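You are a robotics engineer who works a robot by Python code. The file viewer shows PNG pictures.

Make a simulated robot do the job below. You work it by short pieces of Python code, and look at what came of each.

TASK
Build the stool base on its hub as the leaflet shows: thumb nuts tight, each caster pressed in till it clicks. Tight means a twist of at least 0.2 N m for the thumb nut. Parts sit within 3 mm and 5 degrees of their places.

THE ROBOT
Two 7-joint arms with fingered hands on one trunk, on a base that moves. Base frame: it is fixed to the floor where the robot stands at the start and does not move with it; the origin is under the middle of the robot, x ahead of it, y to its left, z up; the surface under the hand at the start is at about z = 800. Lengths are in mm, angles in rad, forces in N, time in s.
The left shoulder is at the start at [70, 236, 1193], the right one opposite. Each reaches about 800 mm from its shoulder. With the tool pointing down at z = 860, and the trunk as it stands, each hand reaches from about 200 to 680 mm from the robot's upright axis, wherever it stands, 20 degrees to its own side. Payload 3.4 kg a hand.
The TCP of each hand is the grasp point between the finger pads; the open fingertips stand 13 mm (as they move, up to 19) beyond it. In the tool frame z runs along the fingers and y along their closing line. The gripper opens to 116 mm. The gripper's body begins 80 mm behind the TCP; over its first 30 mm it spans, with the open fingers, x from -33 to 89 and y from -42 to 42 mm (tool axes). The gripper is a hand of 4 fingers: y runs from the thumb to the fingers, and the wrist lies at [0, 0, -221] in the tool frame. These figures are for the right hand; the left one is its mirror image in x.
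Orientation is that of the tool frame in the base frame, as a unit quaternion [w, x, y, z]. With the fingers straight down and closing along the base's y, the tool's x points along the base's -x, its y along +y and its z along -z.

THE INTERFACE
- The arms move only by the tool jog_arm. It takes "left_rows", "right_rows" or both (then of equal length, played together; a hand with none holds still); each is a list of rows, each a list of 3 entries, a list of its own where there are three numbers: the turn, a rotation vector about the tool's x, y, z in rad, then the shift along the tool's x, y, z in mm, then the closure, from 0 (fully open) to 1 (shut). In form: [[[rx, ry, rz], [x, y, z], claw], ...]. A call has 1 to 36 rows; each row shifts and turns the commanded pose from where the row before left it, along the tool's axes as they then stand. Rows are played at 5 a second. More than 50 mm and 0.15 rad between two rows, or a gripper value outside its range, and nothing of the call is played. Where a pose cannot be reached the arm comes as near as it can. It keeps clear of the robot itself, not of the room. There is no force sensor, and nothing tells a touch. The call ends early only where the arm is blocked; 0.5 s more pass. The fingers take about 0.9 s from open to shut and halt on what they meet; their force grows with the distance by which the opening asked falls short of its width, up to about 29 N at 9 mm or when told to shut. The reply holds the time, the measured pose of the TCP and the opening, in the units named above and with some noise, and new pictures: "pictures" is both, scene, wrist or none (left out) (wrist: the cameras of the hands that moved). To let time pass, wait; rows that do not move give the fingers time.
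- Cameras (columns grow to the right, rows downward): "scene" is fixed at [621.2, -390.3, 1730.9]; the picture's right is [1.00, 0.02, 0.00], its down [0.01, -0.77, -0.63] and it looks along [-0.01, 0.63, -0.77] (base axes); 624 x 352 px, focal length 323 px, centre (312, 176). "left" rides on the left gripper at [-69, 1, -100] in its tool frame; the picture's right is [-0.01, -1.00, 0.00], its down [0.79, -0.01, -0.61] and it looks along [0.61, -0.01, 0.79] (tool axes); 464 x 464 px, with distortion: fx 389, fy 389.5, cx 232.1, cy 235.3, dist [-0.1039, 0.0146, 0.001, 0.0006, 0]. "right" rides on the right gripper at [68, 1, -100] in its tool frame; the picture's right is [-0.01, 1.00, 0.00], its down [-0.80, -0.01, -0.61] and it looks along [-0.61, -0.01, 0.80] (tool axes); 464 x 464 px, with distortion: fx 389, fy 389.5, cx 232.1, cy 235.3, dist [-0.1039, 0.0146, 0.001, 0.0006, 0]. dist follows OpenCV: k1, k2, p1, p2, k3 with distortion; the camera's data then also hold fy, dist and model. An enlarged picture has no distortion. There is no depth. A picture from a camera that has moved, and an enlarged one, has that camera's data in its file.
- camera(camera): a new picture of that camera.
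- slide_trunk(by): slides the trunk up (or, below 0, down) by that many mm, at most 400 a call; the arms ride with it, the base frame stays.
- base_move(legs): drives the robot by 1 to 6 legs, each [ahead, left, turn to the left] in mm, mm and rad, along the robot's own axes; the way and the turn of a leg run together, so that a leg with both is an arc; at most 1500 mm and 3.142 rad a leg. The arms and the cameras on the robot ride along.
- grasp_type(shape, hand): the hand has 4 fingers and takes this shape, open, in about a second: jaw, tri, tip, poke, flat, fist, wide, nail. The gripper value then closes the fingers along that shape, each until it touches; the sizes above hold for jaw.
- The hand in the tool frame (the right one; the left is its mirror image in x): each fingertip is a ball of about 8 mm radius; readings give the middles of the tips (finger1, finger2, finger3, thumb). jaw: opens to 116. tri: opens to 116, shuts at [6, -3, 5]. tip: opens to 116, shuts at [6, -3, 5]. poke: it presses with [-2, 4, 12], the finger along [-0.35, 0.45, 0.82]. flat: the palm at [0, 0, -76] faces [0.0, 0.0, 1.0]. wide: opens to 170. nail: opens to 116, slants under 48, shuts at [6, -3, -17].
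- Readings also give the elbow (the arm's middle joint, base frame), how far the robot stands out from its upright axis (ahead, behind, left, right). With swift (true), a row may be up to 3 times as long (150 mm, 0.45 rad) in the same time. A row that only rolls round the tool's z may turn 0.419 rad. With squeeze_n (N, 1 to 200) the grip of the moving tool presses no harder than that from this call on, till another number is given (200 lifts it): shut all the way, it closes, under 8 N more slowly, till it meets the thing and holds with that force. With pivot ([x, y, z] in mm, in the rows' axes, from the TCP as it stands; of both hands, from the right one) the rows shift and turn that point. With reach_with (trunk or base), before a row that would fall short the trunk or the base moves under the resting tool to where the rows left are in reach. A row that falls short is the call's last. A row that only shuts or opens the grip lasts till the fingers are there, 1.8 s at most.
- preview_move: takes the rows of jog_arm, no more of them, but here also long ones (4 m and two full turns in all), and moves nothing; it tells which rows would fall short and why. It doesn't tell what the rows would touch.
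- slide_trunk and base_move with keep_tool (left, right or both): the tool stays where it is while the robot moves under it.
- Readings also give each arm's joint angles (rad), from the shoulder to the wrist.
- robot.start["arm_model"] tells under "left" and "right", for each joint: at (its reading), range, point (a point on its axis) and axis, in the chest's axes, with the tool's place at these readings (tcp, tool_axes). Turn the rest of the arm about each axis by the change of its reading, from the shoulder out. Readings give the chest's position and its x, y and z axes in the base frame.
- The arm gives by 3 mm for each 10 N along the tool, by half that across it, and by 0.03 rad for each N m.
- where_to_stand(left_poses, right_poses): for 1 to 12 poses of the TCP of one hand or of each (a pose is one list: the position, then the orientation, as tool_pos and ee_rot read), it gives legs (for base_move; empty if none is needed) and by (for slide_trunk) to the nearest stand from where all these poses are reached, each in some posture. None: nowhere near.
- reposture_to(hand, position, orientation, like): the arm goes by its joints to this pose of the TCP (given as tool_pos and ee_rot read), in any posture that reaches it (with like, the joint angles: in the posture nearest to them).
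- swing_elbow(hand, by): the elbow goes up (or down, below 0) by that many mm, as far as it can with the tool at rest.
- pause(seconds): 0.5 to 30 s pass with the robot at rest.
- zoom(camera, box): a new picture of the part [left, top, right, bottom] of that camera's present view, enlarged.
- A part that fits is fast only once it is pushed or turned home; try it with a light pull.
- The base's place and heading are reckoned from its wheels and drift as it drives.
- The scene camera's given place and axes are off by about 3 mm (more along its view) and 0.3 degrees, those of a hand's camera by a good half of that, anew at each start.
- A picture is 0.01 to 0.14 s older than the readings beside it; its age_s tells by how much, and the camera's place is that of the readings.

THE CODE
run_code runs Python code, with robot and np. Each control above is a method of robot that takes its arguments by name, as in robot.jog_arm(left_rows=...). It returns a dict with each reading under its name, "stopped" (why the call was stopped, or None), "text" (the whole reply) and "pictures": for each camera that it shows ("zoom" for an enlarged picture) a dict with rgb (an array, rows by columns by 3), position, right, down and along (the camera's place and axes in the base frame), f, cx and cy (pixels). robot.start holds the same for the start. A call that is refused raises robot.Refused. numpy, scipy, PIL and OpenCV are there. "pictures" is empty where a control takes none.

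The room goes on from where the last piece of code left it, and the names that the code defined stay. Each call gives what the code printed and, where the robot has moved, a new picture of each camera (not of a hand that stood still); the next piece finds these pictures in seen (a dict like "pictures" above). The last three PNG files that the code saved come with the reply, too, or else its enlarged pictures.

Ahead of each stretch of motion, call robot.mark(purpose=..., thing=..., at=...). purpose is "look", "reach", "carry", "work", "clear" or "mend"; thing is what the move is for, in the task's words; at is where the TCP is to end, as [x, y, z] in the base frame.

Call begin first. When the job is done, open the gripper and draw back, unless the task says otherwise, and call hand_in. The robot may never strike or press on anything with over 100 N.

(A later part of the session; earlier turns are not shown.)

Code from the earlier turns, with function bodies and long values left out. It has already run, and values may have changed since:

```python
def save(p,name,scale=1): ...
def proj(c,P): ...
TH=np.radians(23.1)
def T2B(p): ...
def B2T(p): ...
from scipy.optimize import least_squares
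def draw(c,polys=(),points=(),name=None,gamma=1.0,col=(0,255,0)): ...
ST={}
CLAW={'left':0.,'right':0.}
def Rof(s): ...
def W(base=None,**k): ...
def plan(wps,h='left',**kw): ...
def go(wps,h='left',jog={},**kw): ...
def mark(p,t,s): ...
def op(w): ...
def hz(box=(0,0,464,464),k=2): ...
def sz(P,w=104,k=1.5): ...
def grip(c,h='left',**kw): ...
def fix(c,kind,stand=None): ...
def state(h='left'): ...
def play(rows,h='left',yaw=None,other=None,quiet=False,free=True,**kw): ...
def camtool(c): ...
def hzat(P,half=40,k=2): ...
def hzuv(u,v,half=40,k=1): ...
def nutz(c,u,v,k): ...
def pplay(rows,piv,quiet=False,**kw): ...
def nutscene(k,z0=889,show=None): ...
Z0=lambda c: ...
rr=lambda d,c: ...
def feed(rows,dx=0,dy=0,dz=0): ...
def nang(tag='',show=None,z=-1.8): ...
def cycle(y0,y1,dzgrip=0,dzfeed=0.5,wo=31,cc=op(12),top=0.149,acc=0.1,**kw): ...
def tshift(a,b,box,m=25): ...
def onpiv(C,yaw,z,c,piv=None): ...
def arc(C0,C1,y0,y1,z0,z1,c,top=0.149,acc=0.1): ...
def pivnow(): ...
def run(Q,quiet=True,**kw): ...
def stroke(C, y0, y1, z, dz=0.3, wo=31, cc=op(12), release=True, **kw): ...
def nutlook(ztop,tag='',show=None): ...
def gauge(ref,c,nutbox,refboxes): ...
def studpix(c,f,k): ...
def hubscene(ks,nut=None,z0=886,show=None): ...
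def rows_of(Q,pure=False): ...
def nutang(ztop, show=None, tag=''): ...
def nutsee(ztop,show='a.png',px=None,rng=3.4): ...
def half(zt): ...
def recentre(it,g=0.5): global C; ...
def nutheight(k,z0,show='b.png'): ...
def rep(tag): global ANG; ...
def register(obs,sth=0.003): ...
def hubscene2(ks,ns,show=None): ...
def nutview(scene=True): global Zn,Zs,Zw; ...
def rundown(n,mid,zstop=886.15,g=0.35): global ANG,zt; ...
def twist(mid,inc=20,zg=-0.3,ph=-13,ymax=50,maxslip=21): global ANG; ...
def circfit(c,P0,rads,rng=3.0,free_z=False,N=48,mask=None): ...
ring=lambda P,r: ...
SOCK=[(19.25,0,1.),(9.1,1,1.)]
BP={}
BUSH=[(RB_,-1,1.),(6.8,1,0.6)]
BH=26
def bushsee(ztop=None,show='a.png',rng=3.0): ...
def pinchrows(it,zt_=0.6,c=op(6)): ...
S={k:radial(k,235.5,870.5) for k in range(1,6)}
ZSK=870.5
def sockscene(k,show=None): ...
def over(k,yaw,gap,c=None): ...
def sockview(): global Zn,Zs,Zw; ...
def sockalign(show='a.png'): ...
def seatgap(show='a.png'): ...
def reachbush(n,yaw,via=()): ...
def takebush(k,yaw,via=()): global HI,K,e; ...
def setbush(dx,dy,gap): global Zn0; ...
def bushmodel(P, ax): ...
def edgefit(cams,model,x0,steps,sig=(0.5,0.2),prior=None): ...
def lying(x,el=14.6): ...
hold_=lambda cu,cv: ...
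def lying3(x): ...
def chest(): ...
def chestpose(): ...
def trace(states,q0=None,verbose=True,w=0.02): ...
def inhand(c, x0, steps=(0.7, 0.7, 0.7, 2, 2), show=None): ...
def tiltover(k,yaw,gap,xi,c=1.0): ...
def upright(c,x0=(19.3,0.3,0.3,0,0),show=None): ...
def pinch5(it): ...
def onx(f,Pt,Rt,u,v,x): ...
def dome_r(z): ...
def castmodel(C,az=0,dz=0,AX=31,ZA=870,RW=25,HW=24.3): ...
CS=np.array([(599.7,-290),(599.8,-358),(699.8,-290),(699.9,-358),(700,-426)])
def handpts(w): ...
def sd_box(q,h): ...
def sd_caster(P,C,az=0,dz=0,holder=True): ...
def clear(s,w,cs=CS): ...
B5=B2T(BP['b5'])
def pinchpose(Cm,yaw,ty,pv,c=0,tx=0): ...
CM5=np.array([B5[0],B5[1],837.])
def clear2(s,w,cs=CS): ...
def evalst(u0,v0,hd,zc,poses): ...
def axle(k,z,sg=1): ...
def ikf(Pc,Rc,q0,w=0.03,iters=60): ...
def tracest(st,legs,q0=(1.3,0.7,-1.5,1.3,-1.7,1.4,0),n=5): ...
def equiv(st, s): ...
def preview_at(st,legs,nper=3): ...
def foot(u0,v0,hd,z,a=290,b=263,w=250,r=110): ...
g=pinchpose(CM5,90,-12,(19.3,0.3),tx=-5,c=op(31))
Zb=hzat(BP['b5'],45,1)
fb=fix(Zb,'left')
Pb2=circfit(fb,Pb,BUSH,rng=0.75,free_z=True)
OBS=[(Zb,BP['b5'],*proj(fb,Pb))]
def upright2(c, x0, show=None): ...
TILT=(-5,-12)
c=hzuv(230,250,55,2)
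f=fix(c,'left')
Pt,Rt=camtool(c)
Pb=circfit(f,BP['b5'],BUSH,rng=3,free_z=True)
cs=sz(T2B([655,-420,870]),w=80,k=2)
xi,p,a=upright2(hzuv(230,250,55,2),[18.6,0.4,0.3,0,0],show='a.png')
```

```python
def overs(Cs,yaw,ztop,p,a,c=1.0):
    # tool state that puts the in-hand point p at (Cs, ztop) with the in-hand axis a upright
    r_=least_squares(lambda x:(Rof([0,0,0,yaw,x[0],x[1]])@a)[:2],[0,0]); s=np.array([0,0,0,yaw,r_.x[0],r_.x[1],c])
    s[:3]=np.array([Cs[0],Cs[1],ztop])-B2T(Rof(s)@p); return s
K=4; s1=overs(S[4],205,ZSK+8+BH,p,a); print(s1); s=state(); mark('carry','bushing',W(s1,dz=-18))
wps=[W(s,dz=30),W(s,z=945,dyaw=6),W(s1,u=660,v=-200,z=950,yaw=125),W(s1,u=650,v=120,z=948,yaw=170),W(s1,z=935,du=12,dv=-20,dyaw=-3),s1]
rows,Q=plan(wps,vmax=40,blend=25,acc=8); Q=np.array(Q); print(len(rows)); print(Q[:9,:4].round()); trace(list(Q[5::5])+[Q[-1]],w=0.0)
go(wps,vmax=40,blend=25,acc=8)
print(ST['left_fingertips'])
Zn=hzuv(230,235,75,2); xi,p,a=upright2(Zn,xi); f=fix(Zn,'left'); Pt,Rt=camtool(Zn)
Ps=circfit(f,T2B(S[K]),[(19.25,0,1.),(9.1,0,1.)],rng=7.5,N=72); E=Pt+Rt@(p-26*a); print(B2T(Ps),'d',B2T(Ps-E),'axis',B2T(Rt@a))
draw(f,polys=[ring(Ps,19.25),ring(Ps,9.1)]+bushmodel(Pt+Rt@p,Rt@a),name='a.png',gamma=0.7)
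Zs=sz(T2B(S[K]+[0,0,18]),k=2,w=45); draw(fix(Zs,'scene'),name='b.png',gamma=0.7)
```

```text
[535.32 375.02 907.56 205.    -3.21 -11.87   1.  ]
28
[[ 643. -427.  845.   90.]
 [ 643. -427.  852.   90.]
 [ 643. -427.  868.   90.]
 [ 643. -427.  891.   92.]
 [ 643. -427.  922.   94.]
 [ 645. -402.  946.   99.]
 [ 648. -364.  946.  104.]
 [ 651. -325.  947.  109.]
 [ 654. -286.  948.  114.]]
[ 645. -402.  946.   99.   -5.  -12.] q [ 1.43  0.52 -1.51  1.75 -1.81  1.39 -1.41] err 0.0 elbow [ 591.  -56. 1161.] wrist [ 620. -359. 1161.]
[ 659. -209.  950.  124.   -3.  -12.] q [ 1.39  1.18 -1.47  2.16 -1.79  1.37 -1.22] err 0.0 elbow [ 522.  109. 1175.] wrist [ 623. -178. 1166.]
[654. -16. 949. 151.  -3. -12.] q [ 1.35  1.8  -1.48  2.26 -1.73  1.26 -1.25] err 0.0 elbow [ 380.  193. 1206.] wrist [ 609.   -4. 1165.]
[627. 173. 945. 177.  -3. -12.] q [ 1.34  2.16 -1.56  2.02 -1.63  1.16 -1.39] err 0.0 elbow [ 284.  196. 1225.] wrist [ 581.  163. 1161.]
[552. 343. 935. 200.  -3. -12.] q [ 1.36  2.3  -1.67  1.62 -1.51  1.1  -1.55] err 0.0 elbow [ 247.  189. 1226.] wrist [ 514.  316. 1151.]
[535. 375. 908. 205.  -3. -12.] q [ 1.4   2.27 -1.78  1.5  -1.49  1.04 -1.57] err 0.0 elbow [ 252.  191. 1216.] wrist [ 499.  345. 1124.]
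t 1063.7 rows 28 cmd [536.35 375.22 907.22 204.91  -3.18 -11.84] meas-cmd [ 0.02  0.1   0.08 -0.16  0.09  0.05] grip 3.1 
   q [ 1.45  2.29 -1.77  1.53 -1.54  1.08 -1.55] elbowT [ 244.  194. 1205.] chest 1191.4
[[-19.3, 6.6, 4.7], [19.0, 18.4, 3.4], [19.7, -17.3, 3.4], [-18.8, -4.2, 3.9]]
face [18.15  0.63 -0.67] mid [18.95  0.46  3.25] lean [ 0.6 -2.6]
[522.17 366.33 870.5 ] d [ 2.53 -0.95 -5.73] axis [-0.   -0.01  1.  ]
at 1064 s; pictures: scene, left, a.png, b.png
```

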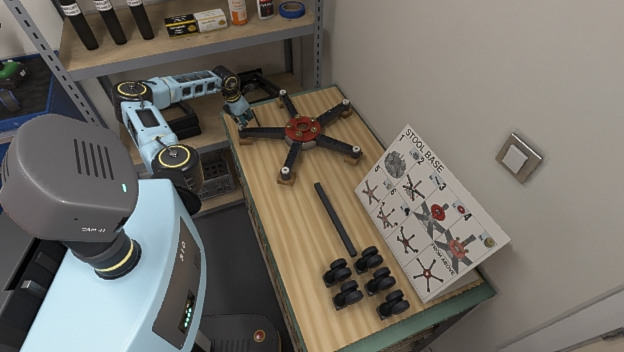

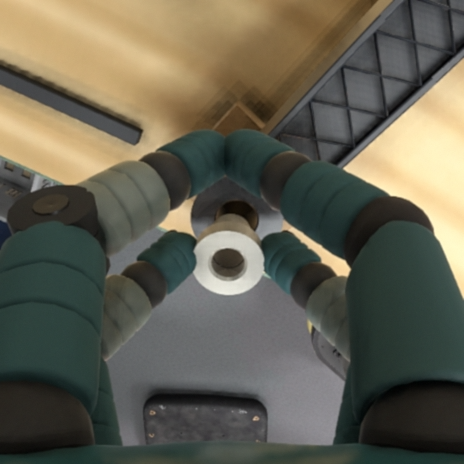

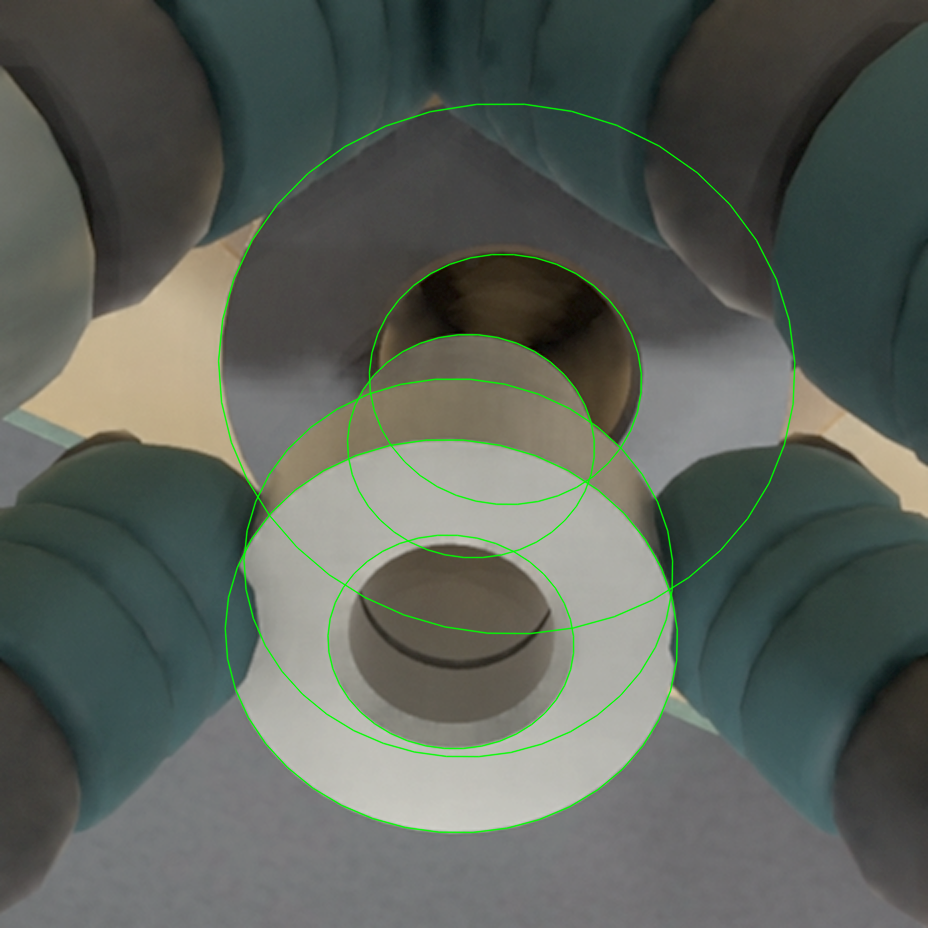

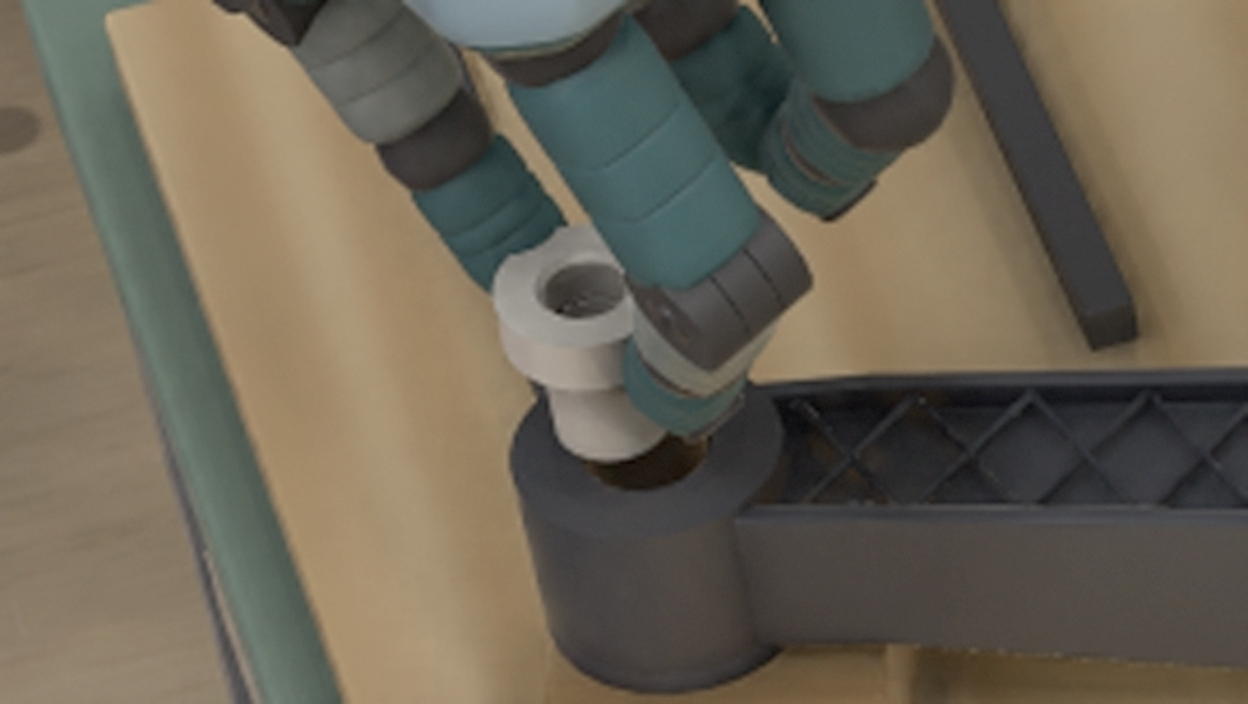

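```python
def arcs(P,r,a0,a1,R=np.eye(3),n=24):
    t=np.radians(np.linspace(a0,a1,n))+TH; return P+(np.c_[np.cos(t),np.sin(t),0*t]*r)@R.T
def M(x):
    P=T2B(x[:3]); return [arcs(P,8.25,-70,120),arcs(P,9.1,-70,120),arcs(P,19.25,90,145,n=10),arcs(P,19.25,-100,-60,n=10)]
for z in (870.5,):
    xs=edgefit([f],M,[522.6,366.5,z],[0.4,0.4,0.7],sig=(0.25,0.12)); print(xs,'d',xs-B2T(E))
draw(f,polys=M(xs),name='a.png',gamma=0.6)
fs=fix(Zs,'scene'); Pss=circfit(fs,T2B(S[4]),SOCK,rng=3); off=Pss-T2B(xs); print(B2T(Pss),B2T(off))
draw(fs,polys=[ring(Pss,19.25),ring(Pss,9.1)]+bushmodel(Pt+Rt@p+off,Rt@a),name='b.png',gamma=0.7)
```

```text
[522.47 366.51 869.07] d [ 2.82 -0.77 -7.16]
[518.81 368.81 870.5 ] [-3.66  2.31  1.43]
at 1064 s; pictures: a.png, b.png
```

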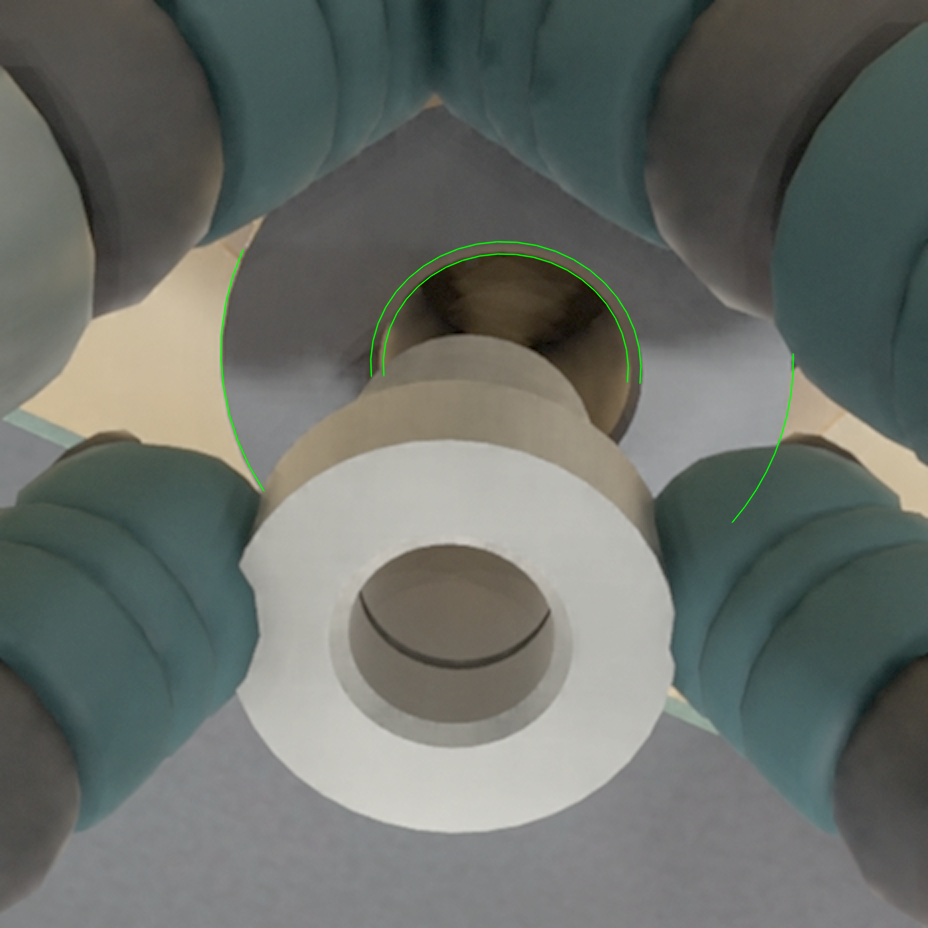

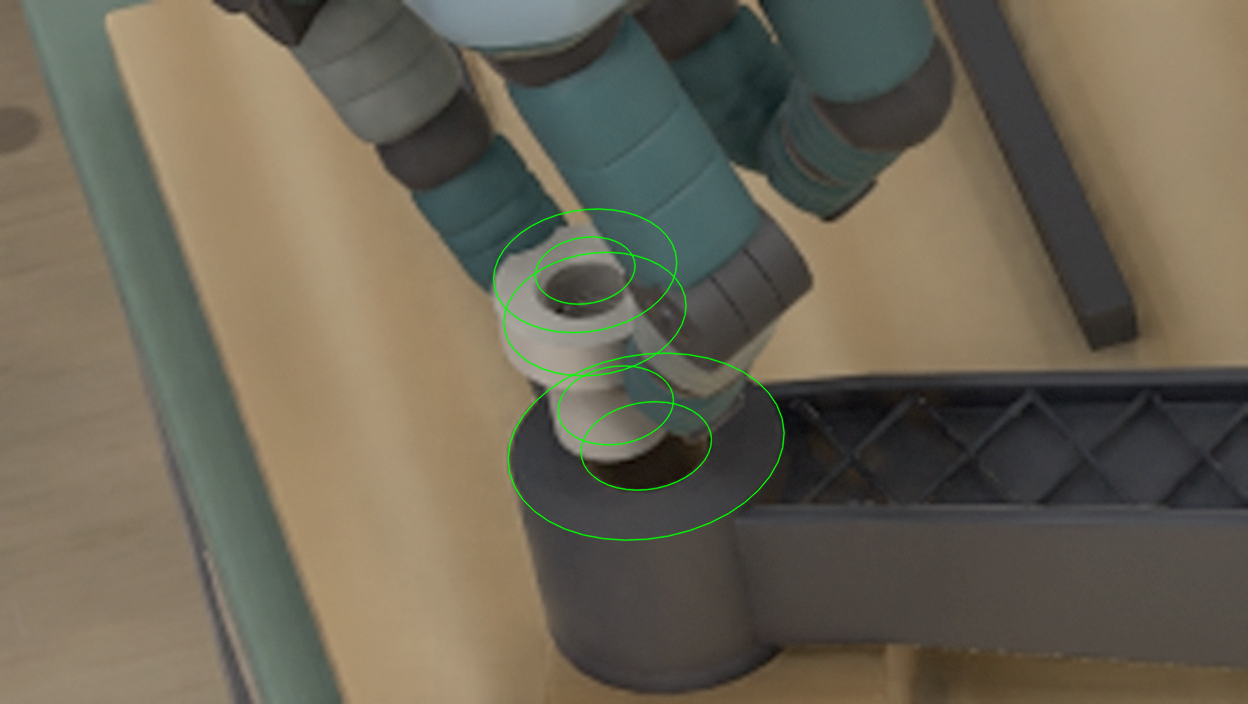

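```python
F=Pt+Rt@p
Pbs=circfit(fs,F+off+[0,0,-2],[(12.5,-1,1.),(5.7,1,1.)],rng=2.25); draw(fs,polys=[ring(Pbs,12.5),ring(Pbs,5.7),ring(Pbs-[0,0,25.2],8)],name='b.png',gamma=0.7)
def two_view(dA,rayA,dB,rayB):
    # the offset d is known but for a slide along each camera's ray
    t=np.linalg.lstsq(np.c_[rayA,-rayB],dB-dA,rcond=None)[0]; a_,b_=dA+t[0]*rayA,dB+t[1]*rayB; return (a_+b_)/2,np.linalg.norm(a_-b_),t
rA=T2B(xs)-f['position']; rA/=np.linalg.norm(rA); rB=Pss-fs['position']; rB/=np.linalg.norm(rB)
d,err,t=two_view(T2B(xs)-F,rA,Pss-Pbs,rB); print(B2T(d+26*(Rt@a)),err,t)
```

```text
[ 3.81 -0.3  -4.3 ] 0.3308989928248425 [-3.06 -1.38]
at 1064 s; pictures: b.png
```

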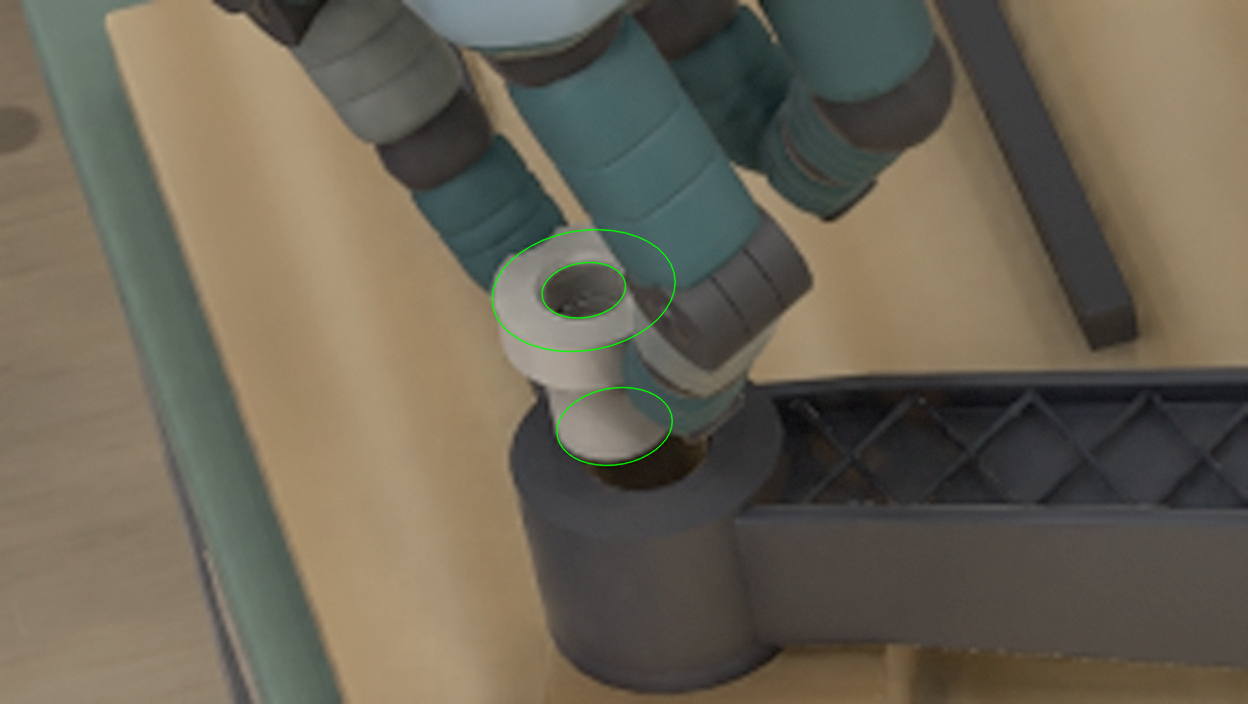

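```python
s=state(); xs0=xs+(B2T(rA)*-2.4); print(xs0)
go([W(s,du=3.55,dv=-0.4,dz=-2)],vmax=4.5,blend=1,acc=4.5)
Zn=hzuv(230,235,75,2); xi,p,a=upright2(Zn,xi); f=fix(Zn,'left'); Pt,Rt=camtool(Zn); E=Pt+Rt@(p-26*a)
M2=lambda x:M([x[0],x[1],xs0[2]])[1:]+[arcs(T2B([x[0],x[1],xs0[2]-0.8]),8.3,-70,120)]
xs=edgefit([f],M2,xs0[:2],[0.5,0.5],sig=(0.25,0.12)); print(xs,'d',np.r_[xs,xs0[2]]-B2T(E))
draw(f,polys=M2(xs),name='a.png',gamma=0.6)
Zs=sz(T2B(S[K]+[0,0,18]),k=2,w=45); draw(fix(Zs,'scene'),name='b.png',gamma=0.7)
```

```text
[523.36 366.83 871.28]
t 1064.2 rows 1 cmd [540.   374.4  904.93 204.9   -3.16 -11.83] meas-cmd [-0.23 -2.05 -0.13 -0.16  0.18  0.09] grip 3.1 
   q [ 1.45  2.28 -1.77  1.52 -1.54  1.08 -1.55] elbowT [ 244.  196. 1204.] chest 1191.4
face [18.15  0.64 -0.68] mid [18.94  0.47  3.24] lean [ 0.6 -2.7]
[525.23 366.66] d [-0.03 -0.25 -6.08]
at 1064 s; pictures: scene, left, a.png, b.png
```

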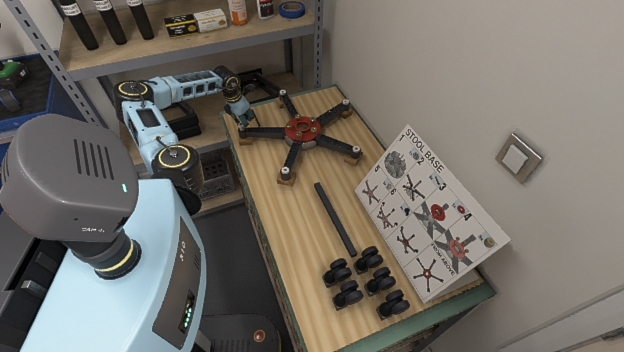

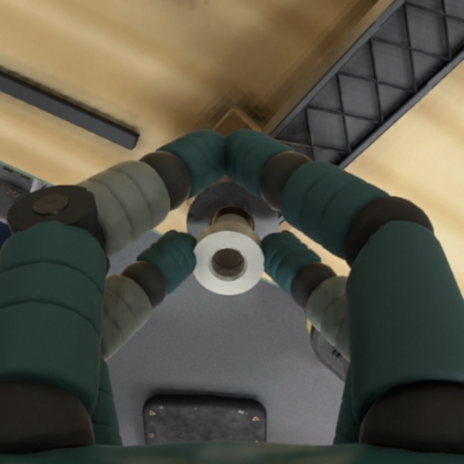

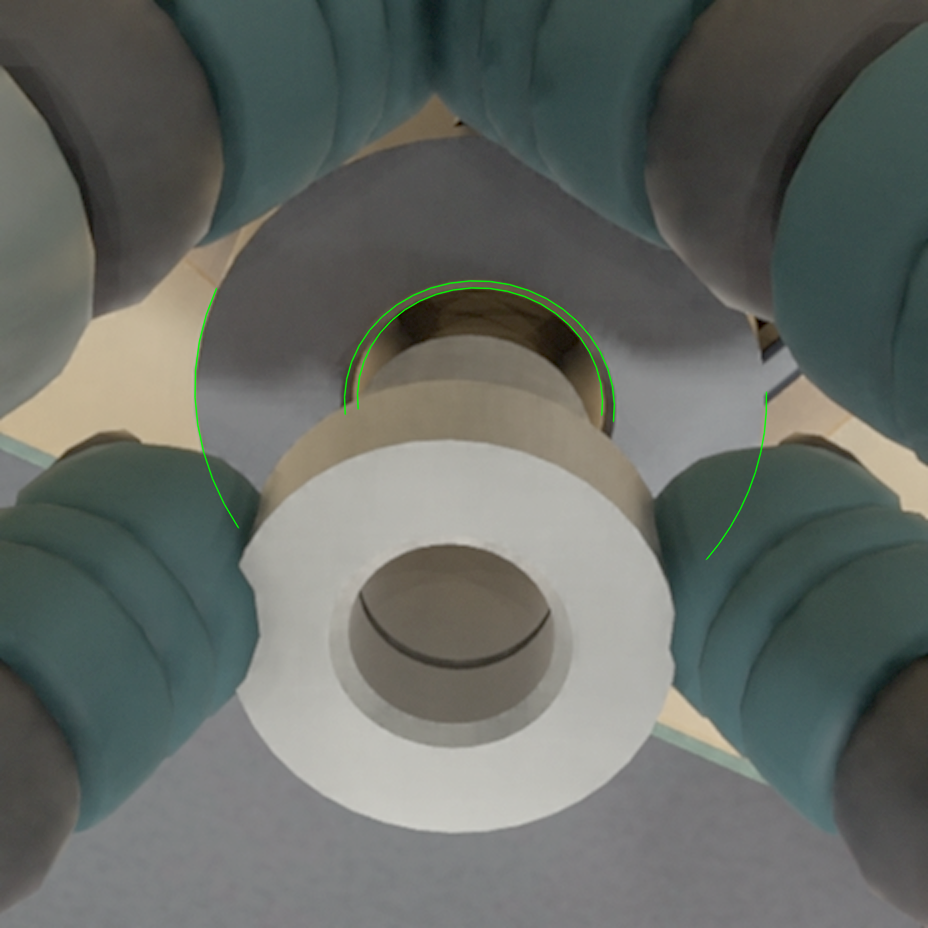

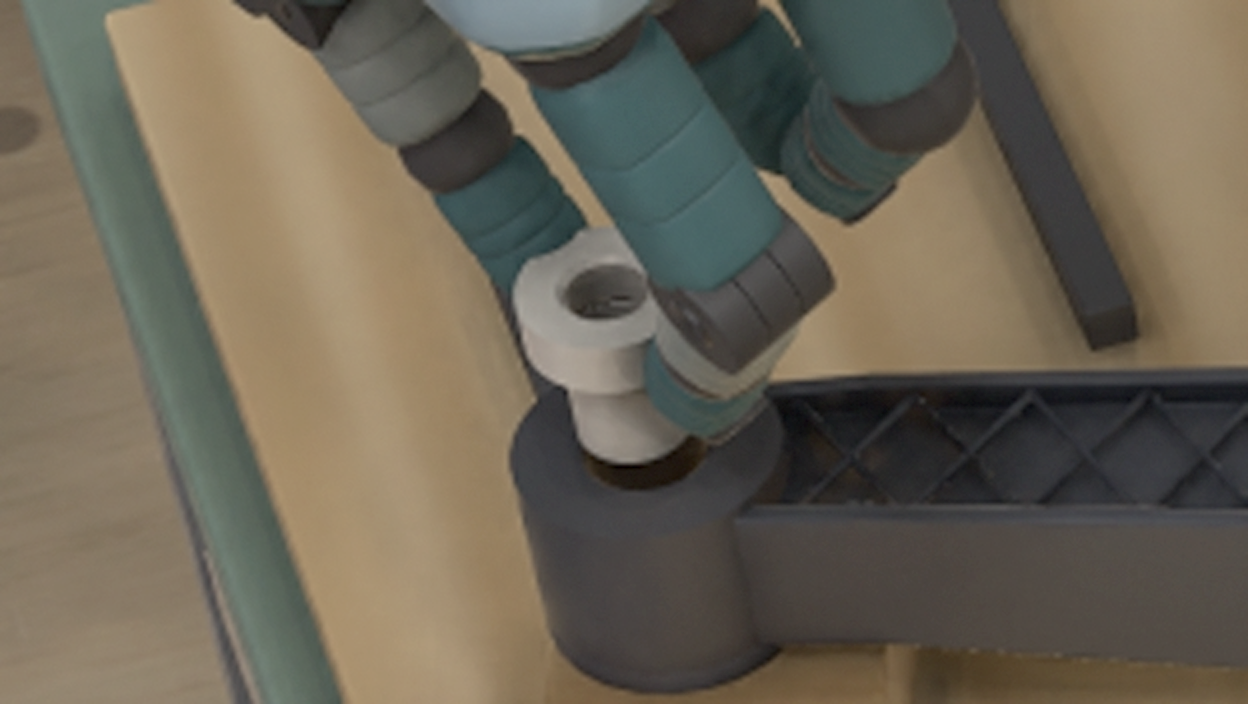

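```python
M3=lambda x:[arcs(T2B(x[:3]),19.25,0,60),arcs(T2B(x[:3]),19.25,70,135),arcs(T2B(x[:3]),19.25,-62,-38,n=10),arcs(T2B(x[:3]),9.1,-70,120)]
xs3=edgefit([f],M3,[525.5,366.8,872],[0.4,0.4,0.8],sig=(0.25,0.12)); print(xs3,'d',xs3-B2T(E))
draw(f,polys=M3(xs3),name='a.png',gamma=0.6)
fs=fix(Zs,'scene'); Pss=circfit(fs,T2B(S[4]),SOCK,rng=2); F=Pt+Rt@p
Mb=lambda x:[arcs(Pss+T2B([x[0],x[1],30.5]),12.5,110,290),arcs(Pss+T2B([x[0],x[1],30.5-8]),12.5,200,290),arcs(Pss+T2B([x[0],x[1],30.5-25.2]),8,200,320),arcs(Pss+T2B([x[0],x[1],30.5-1]),5.7,60,300)]
xb=edgefit([fs],Mb,[0,0],[0.7,0.7],sig=(0.4,0.2)); draw(fs,polys=Mb(xb)+[ring(Pss,19.25),ring(Pss,9.1)],name='b.png',gamma=0.7)
rA=T2B(xs3)-f['position']; rA/=np.linalg.norm(rA)
d,err,t=two_view(T2B(xs3)-F,rA,-T2B([xb[0],xb[1],30.5]),rB); print(xb,B2T(d+26*(Rt@a)),err,t)
```

```text
[525.34 366.55 872.57] d [ 0.07 -0.36 -4.79]
[-1.11 -1.19] [ 0.82 -0.23 -3.48] 0.35872396685071223 [-1.5  -1.46]
at 1064 s; pictures: a.png, b.png
```

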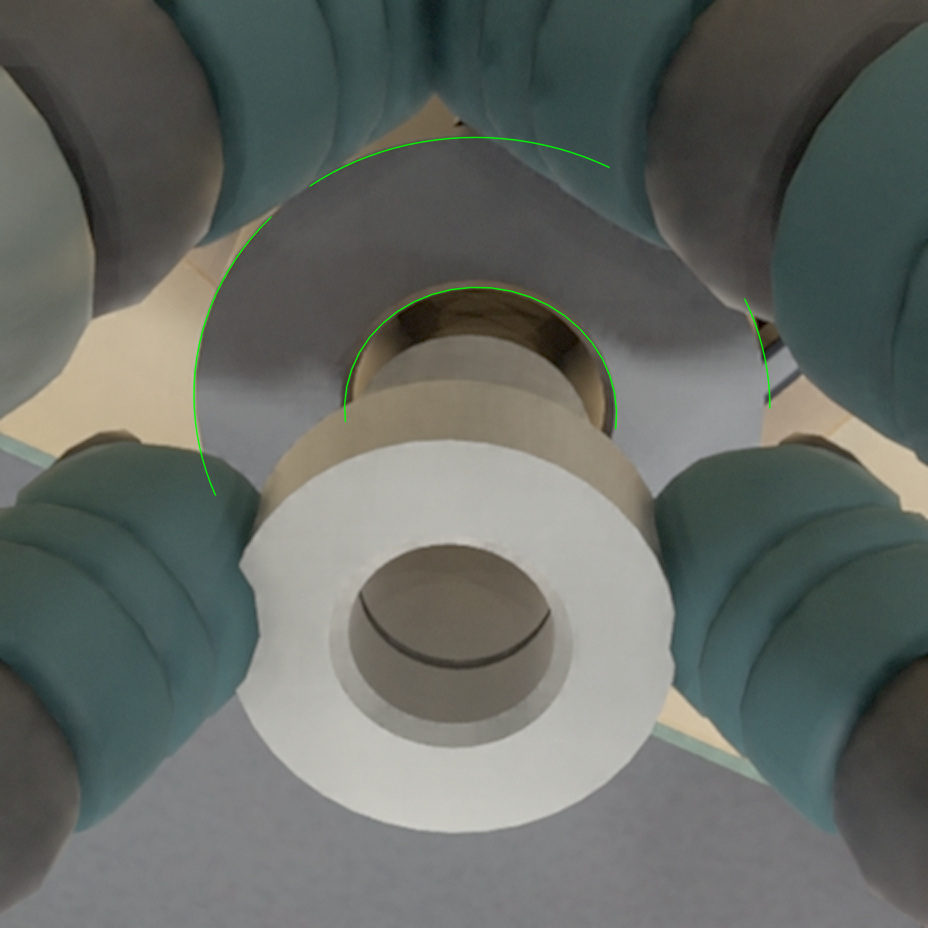

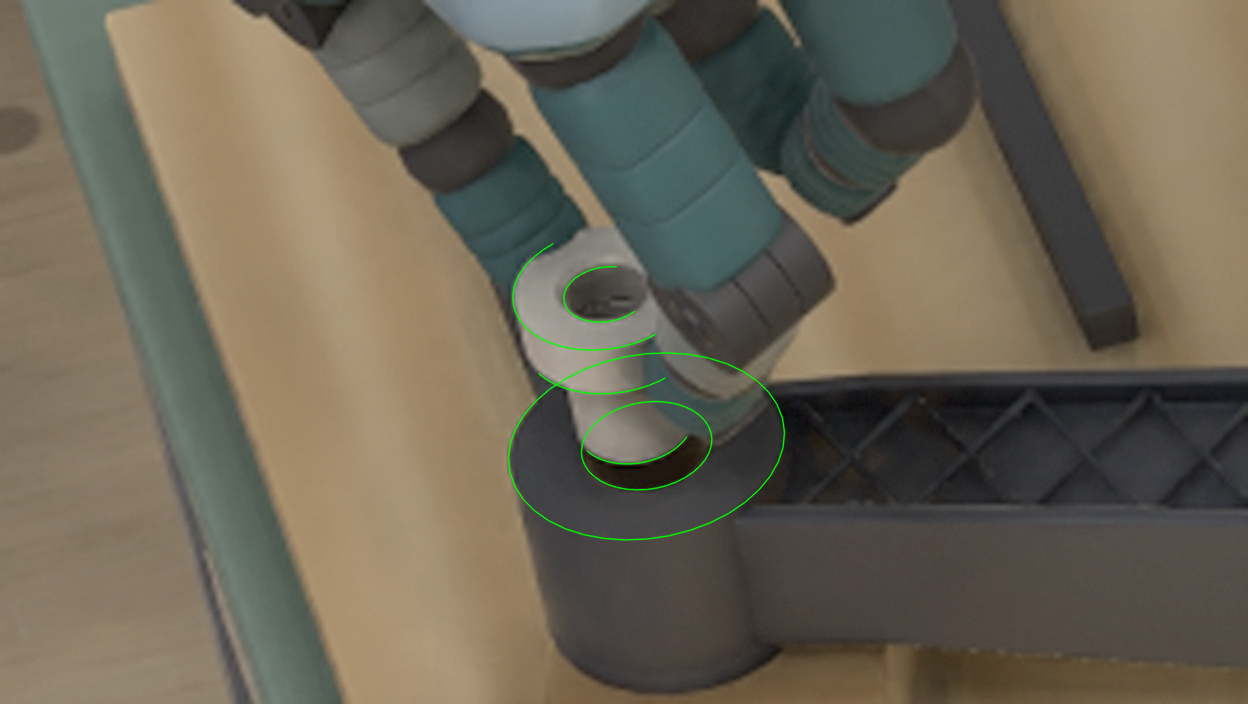

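```python
s=state(); p0=p.copy()
go([W(s,du=0.8,dv=-0.1,dz=-2),W(s,du=0.8,dv=-0.1,dz=-13.5)],vmax=4.5,blend=1,acc=4.5,jog=dict(free=False))
Zn=hzuv(230,235,75,2); xi,p,a=upright2(Zn,xi,show='a.png'); print(p-p0)
assert np.linalg.norm(p-p0)<1.5
grip(op(36),quiet=True); sockview(); g_=seatgap()
```

```text
t 1065.4 rows 4 cmd [540.8  374.27 891.44 204.9   -3.16 -11.83] meas-cmd [ 0.38  0.63 -0.64 -0.14  0.02 -0.11] grip 3.2 
   q [ 1.46  2.26 -1.81  1.51 -1.54  1.04 -1.55] elbowT [ 251.  197. 1202.] chest 1191.4
face [17.99  0.64 -0.75] mid [18.85  0.47  3.15] lean [-0.5 -2.6]
[-0.16 -0.   -0.07]
bushing top over socket top 10.59 side 2.06
at 1066 s; pictures: scene, left, b.png, a.png
```

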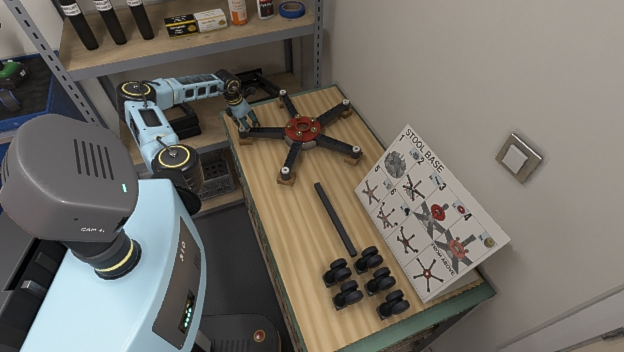

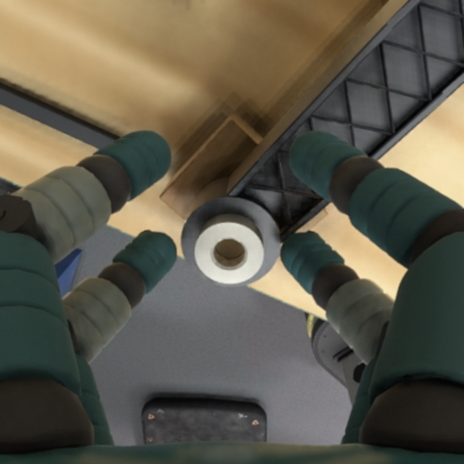

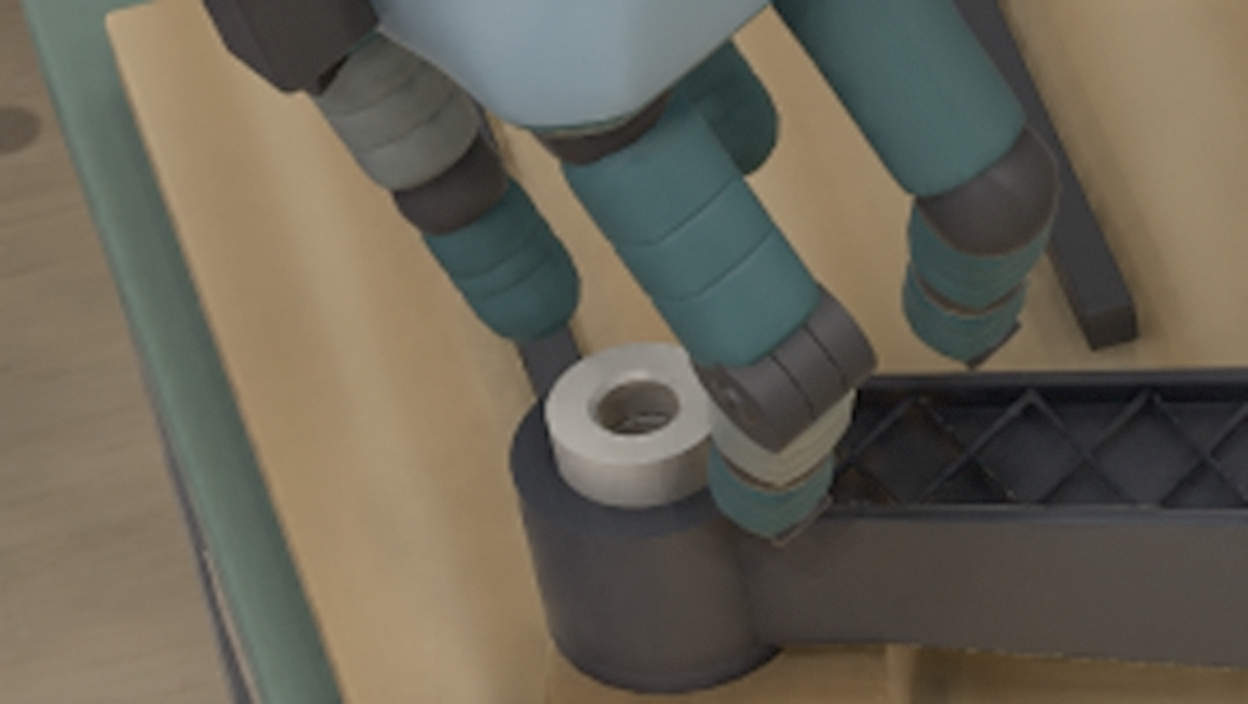

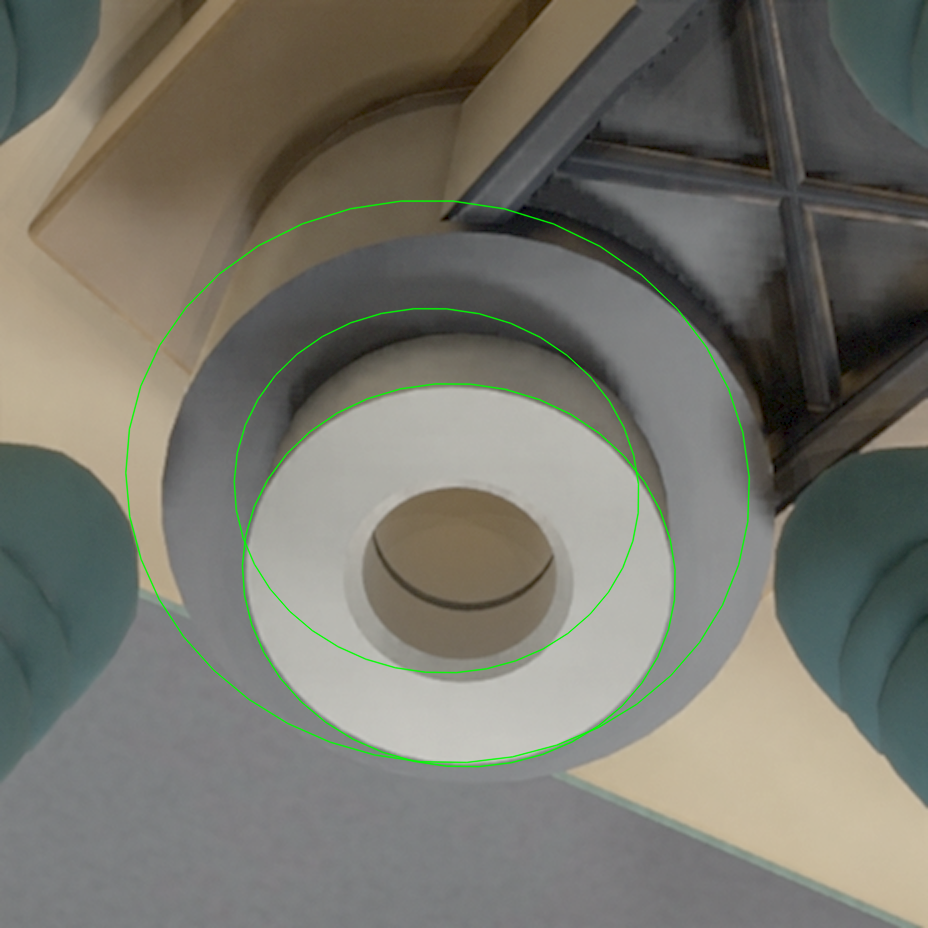

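```python
obs4=[]
for i in range(3):
    c=hzuv(230,235,75,2); f=fix(c,'left'); Ps=circfit(f,T2B([523,366.5,870.5]),[(19.25,0,1.)],rng=4.5,N=90); Pz=circfit(f,Ps,[(19.25,0,1.)],rng=0.75,N=90,free_z=True); print(B2T(Ps),B2T(Pz))
    obs4.append((c,T2B(S[4]),*proj(f,Ps)))
OBS=OBS*2+obs4; register(OBS,sth=0.02); print(state())
Zn=c; g_=seatgap()
f=fix(Zs,'scene'); Pss=circfit(f,T2B(S[4]),[(19.25,0,1.)],rng=2); draw(f,polys=[ring(Pss,19.25),ring(Pss+[0,0,8.3],12.5)],name='b.png',gamma=0.7)
```

```text
[523.32 366.19 870.5 ] [522.77 366.12 868.86]
[523.32 366.14 870.5 ] [522.77 366.11 868.88]
[523.34 366.18 870.5 ] [522.77 366.12 868.88]
reg [-4.23  2.25] 0.3303804719880507 resid [1.59 1.59 0.98 1.02 0.99]
[536.5  375.99 890.8  205.09  -3.14 -11.94   0.69]
bushing top over socket top 7.33 side 0.2
at 1066 s; pictures: a.png, b.png
```

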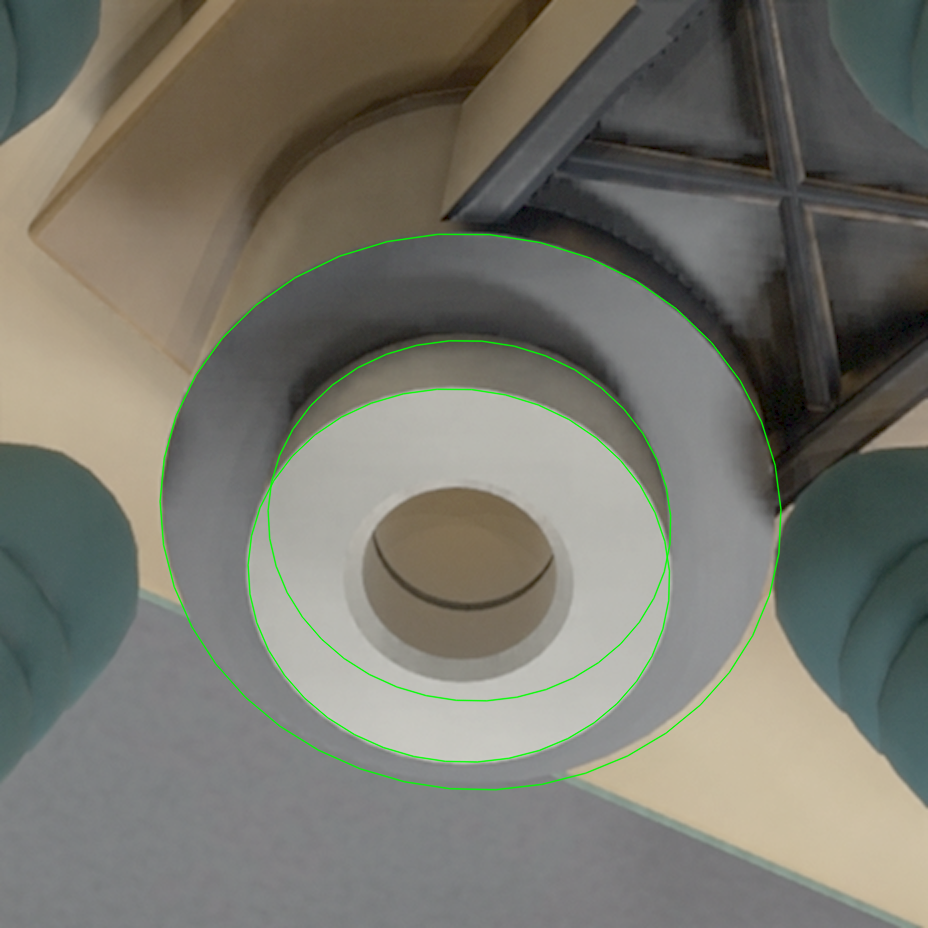

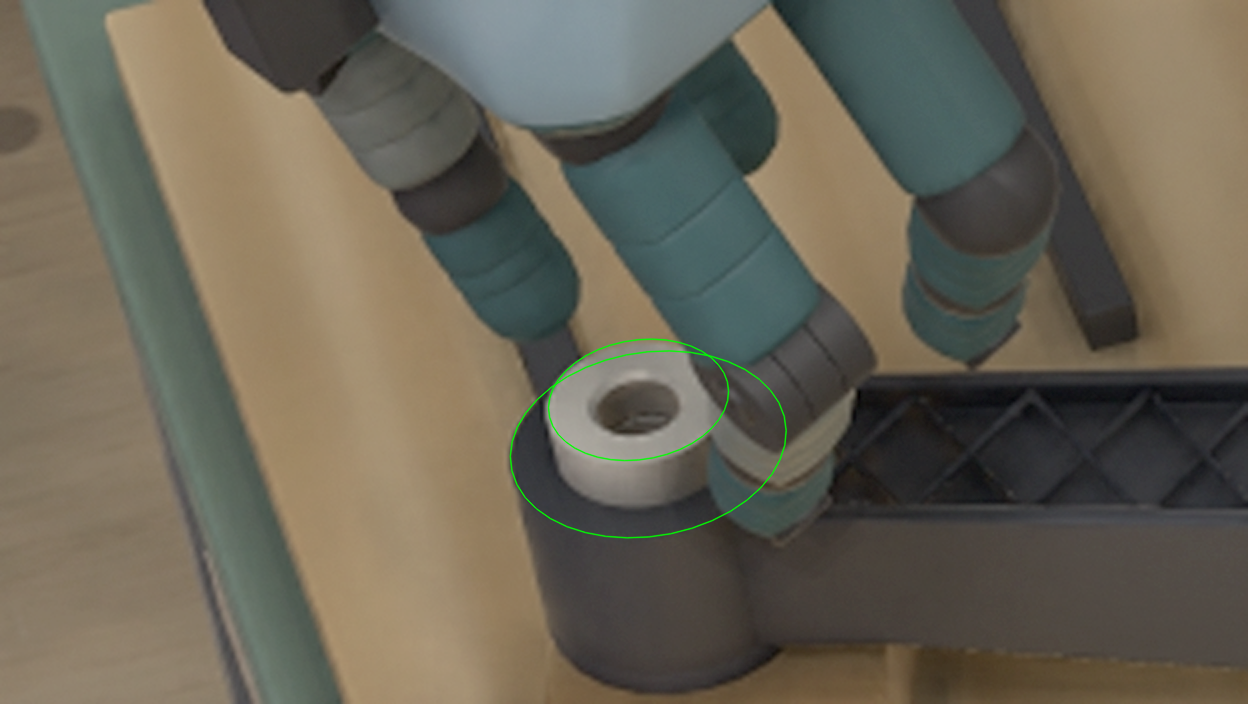

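```python
CE=CS[4]; g=np.array([CE[0]+31.3,CE[1],877.5,270,0,0,op(70)]); s=state()
print('clear',[clear2(W(g,dz=h),70)[:3] for h in (0,6,12)],clear2(g,48,CS[:4]))
mark('reach','caster',g)
wps=[W(s,dz=28),W(g,u=600,v=260,z=945,yaw=220,c=op(45)),W(g,u=700,v=-80,z=950,yaw=250),W(g,z=940,dv=30,dyaw=-2),W(g,dz=14)]
go(wps,vmax=45,blend=25,acc=9)
c=hz(k=2); f=fix(c,'left'); ZK1=c
draw(f,polys=castmodel(CE,AX=31.3,ZA=866,RW=24.6,HW=24),name='a.png',gamma=0.55)
ZK1n=hzuv(215,190,120,2); draw(fix(ZK1n,'left'),name='b.png',gamma=0.5)
```

```text
clear [(3.7, 4, [-19.0, 43.0, 5.0]), (6.9, 4, [-19.0, 43.0, 5.0]), (10.4, 4, [-19.0, 43.0, 5.0])] (17.9, 3, [-19.0, 32.0, 5.0], 47.2)
t 1072.5 rows 24 cmd [ 734.54 -425.26  891.68  270.25   -0.02    0.02] meas-cmd [ 0.1  -0.    0.22  0.15 -0.04 -0.12] grip 68.6 
   q [ 1.39  0.09 -1.51  0.85 -1.74  1.49  1.12] elbowT [ 568. -166. 1143.] chest 1193.1
at 1072 s; pictures: scene, left, a.png, b.png
```

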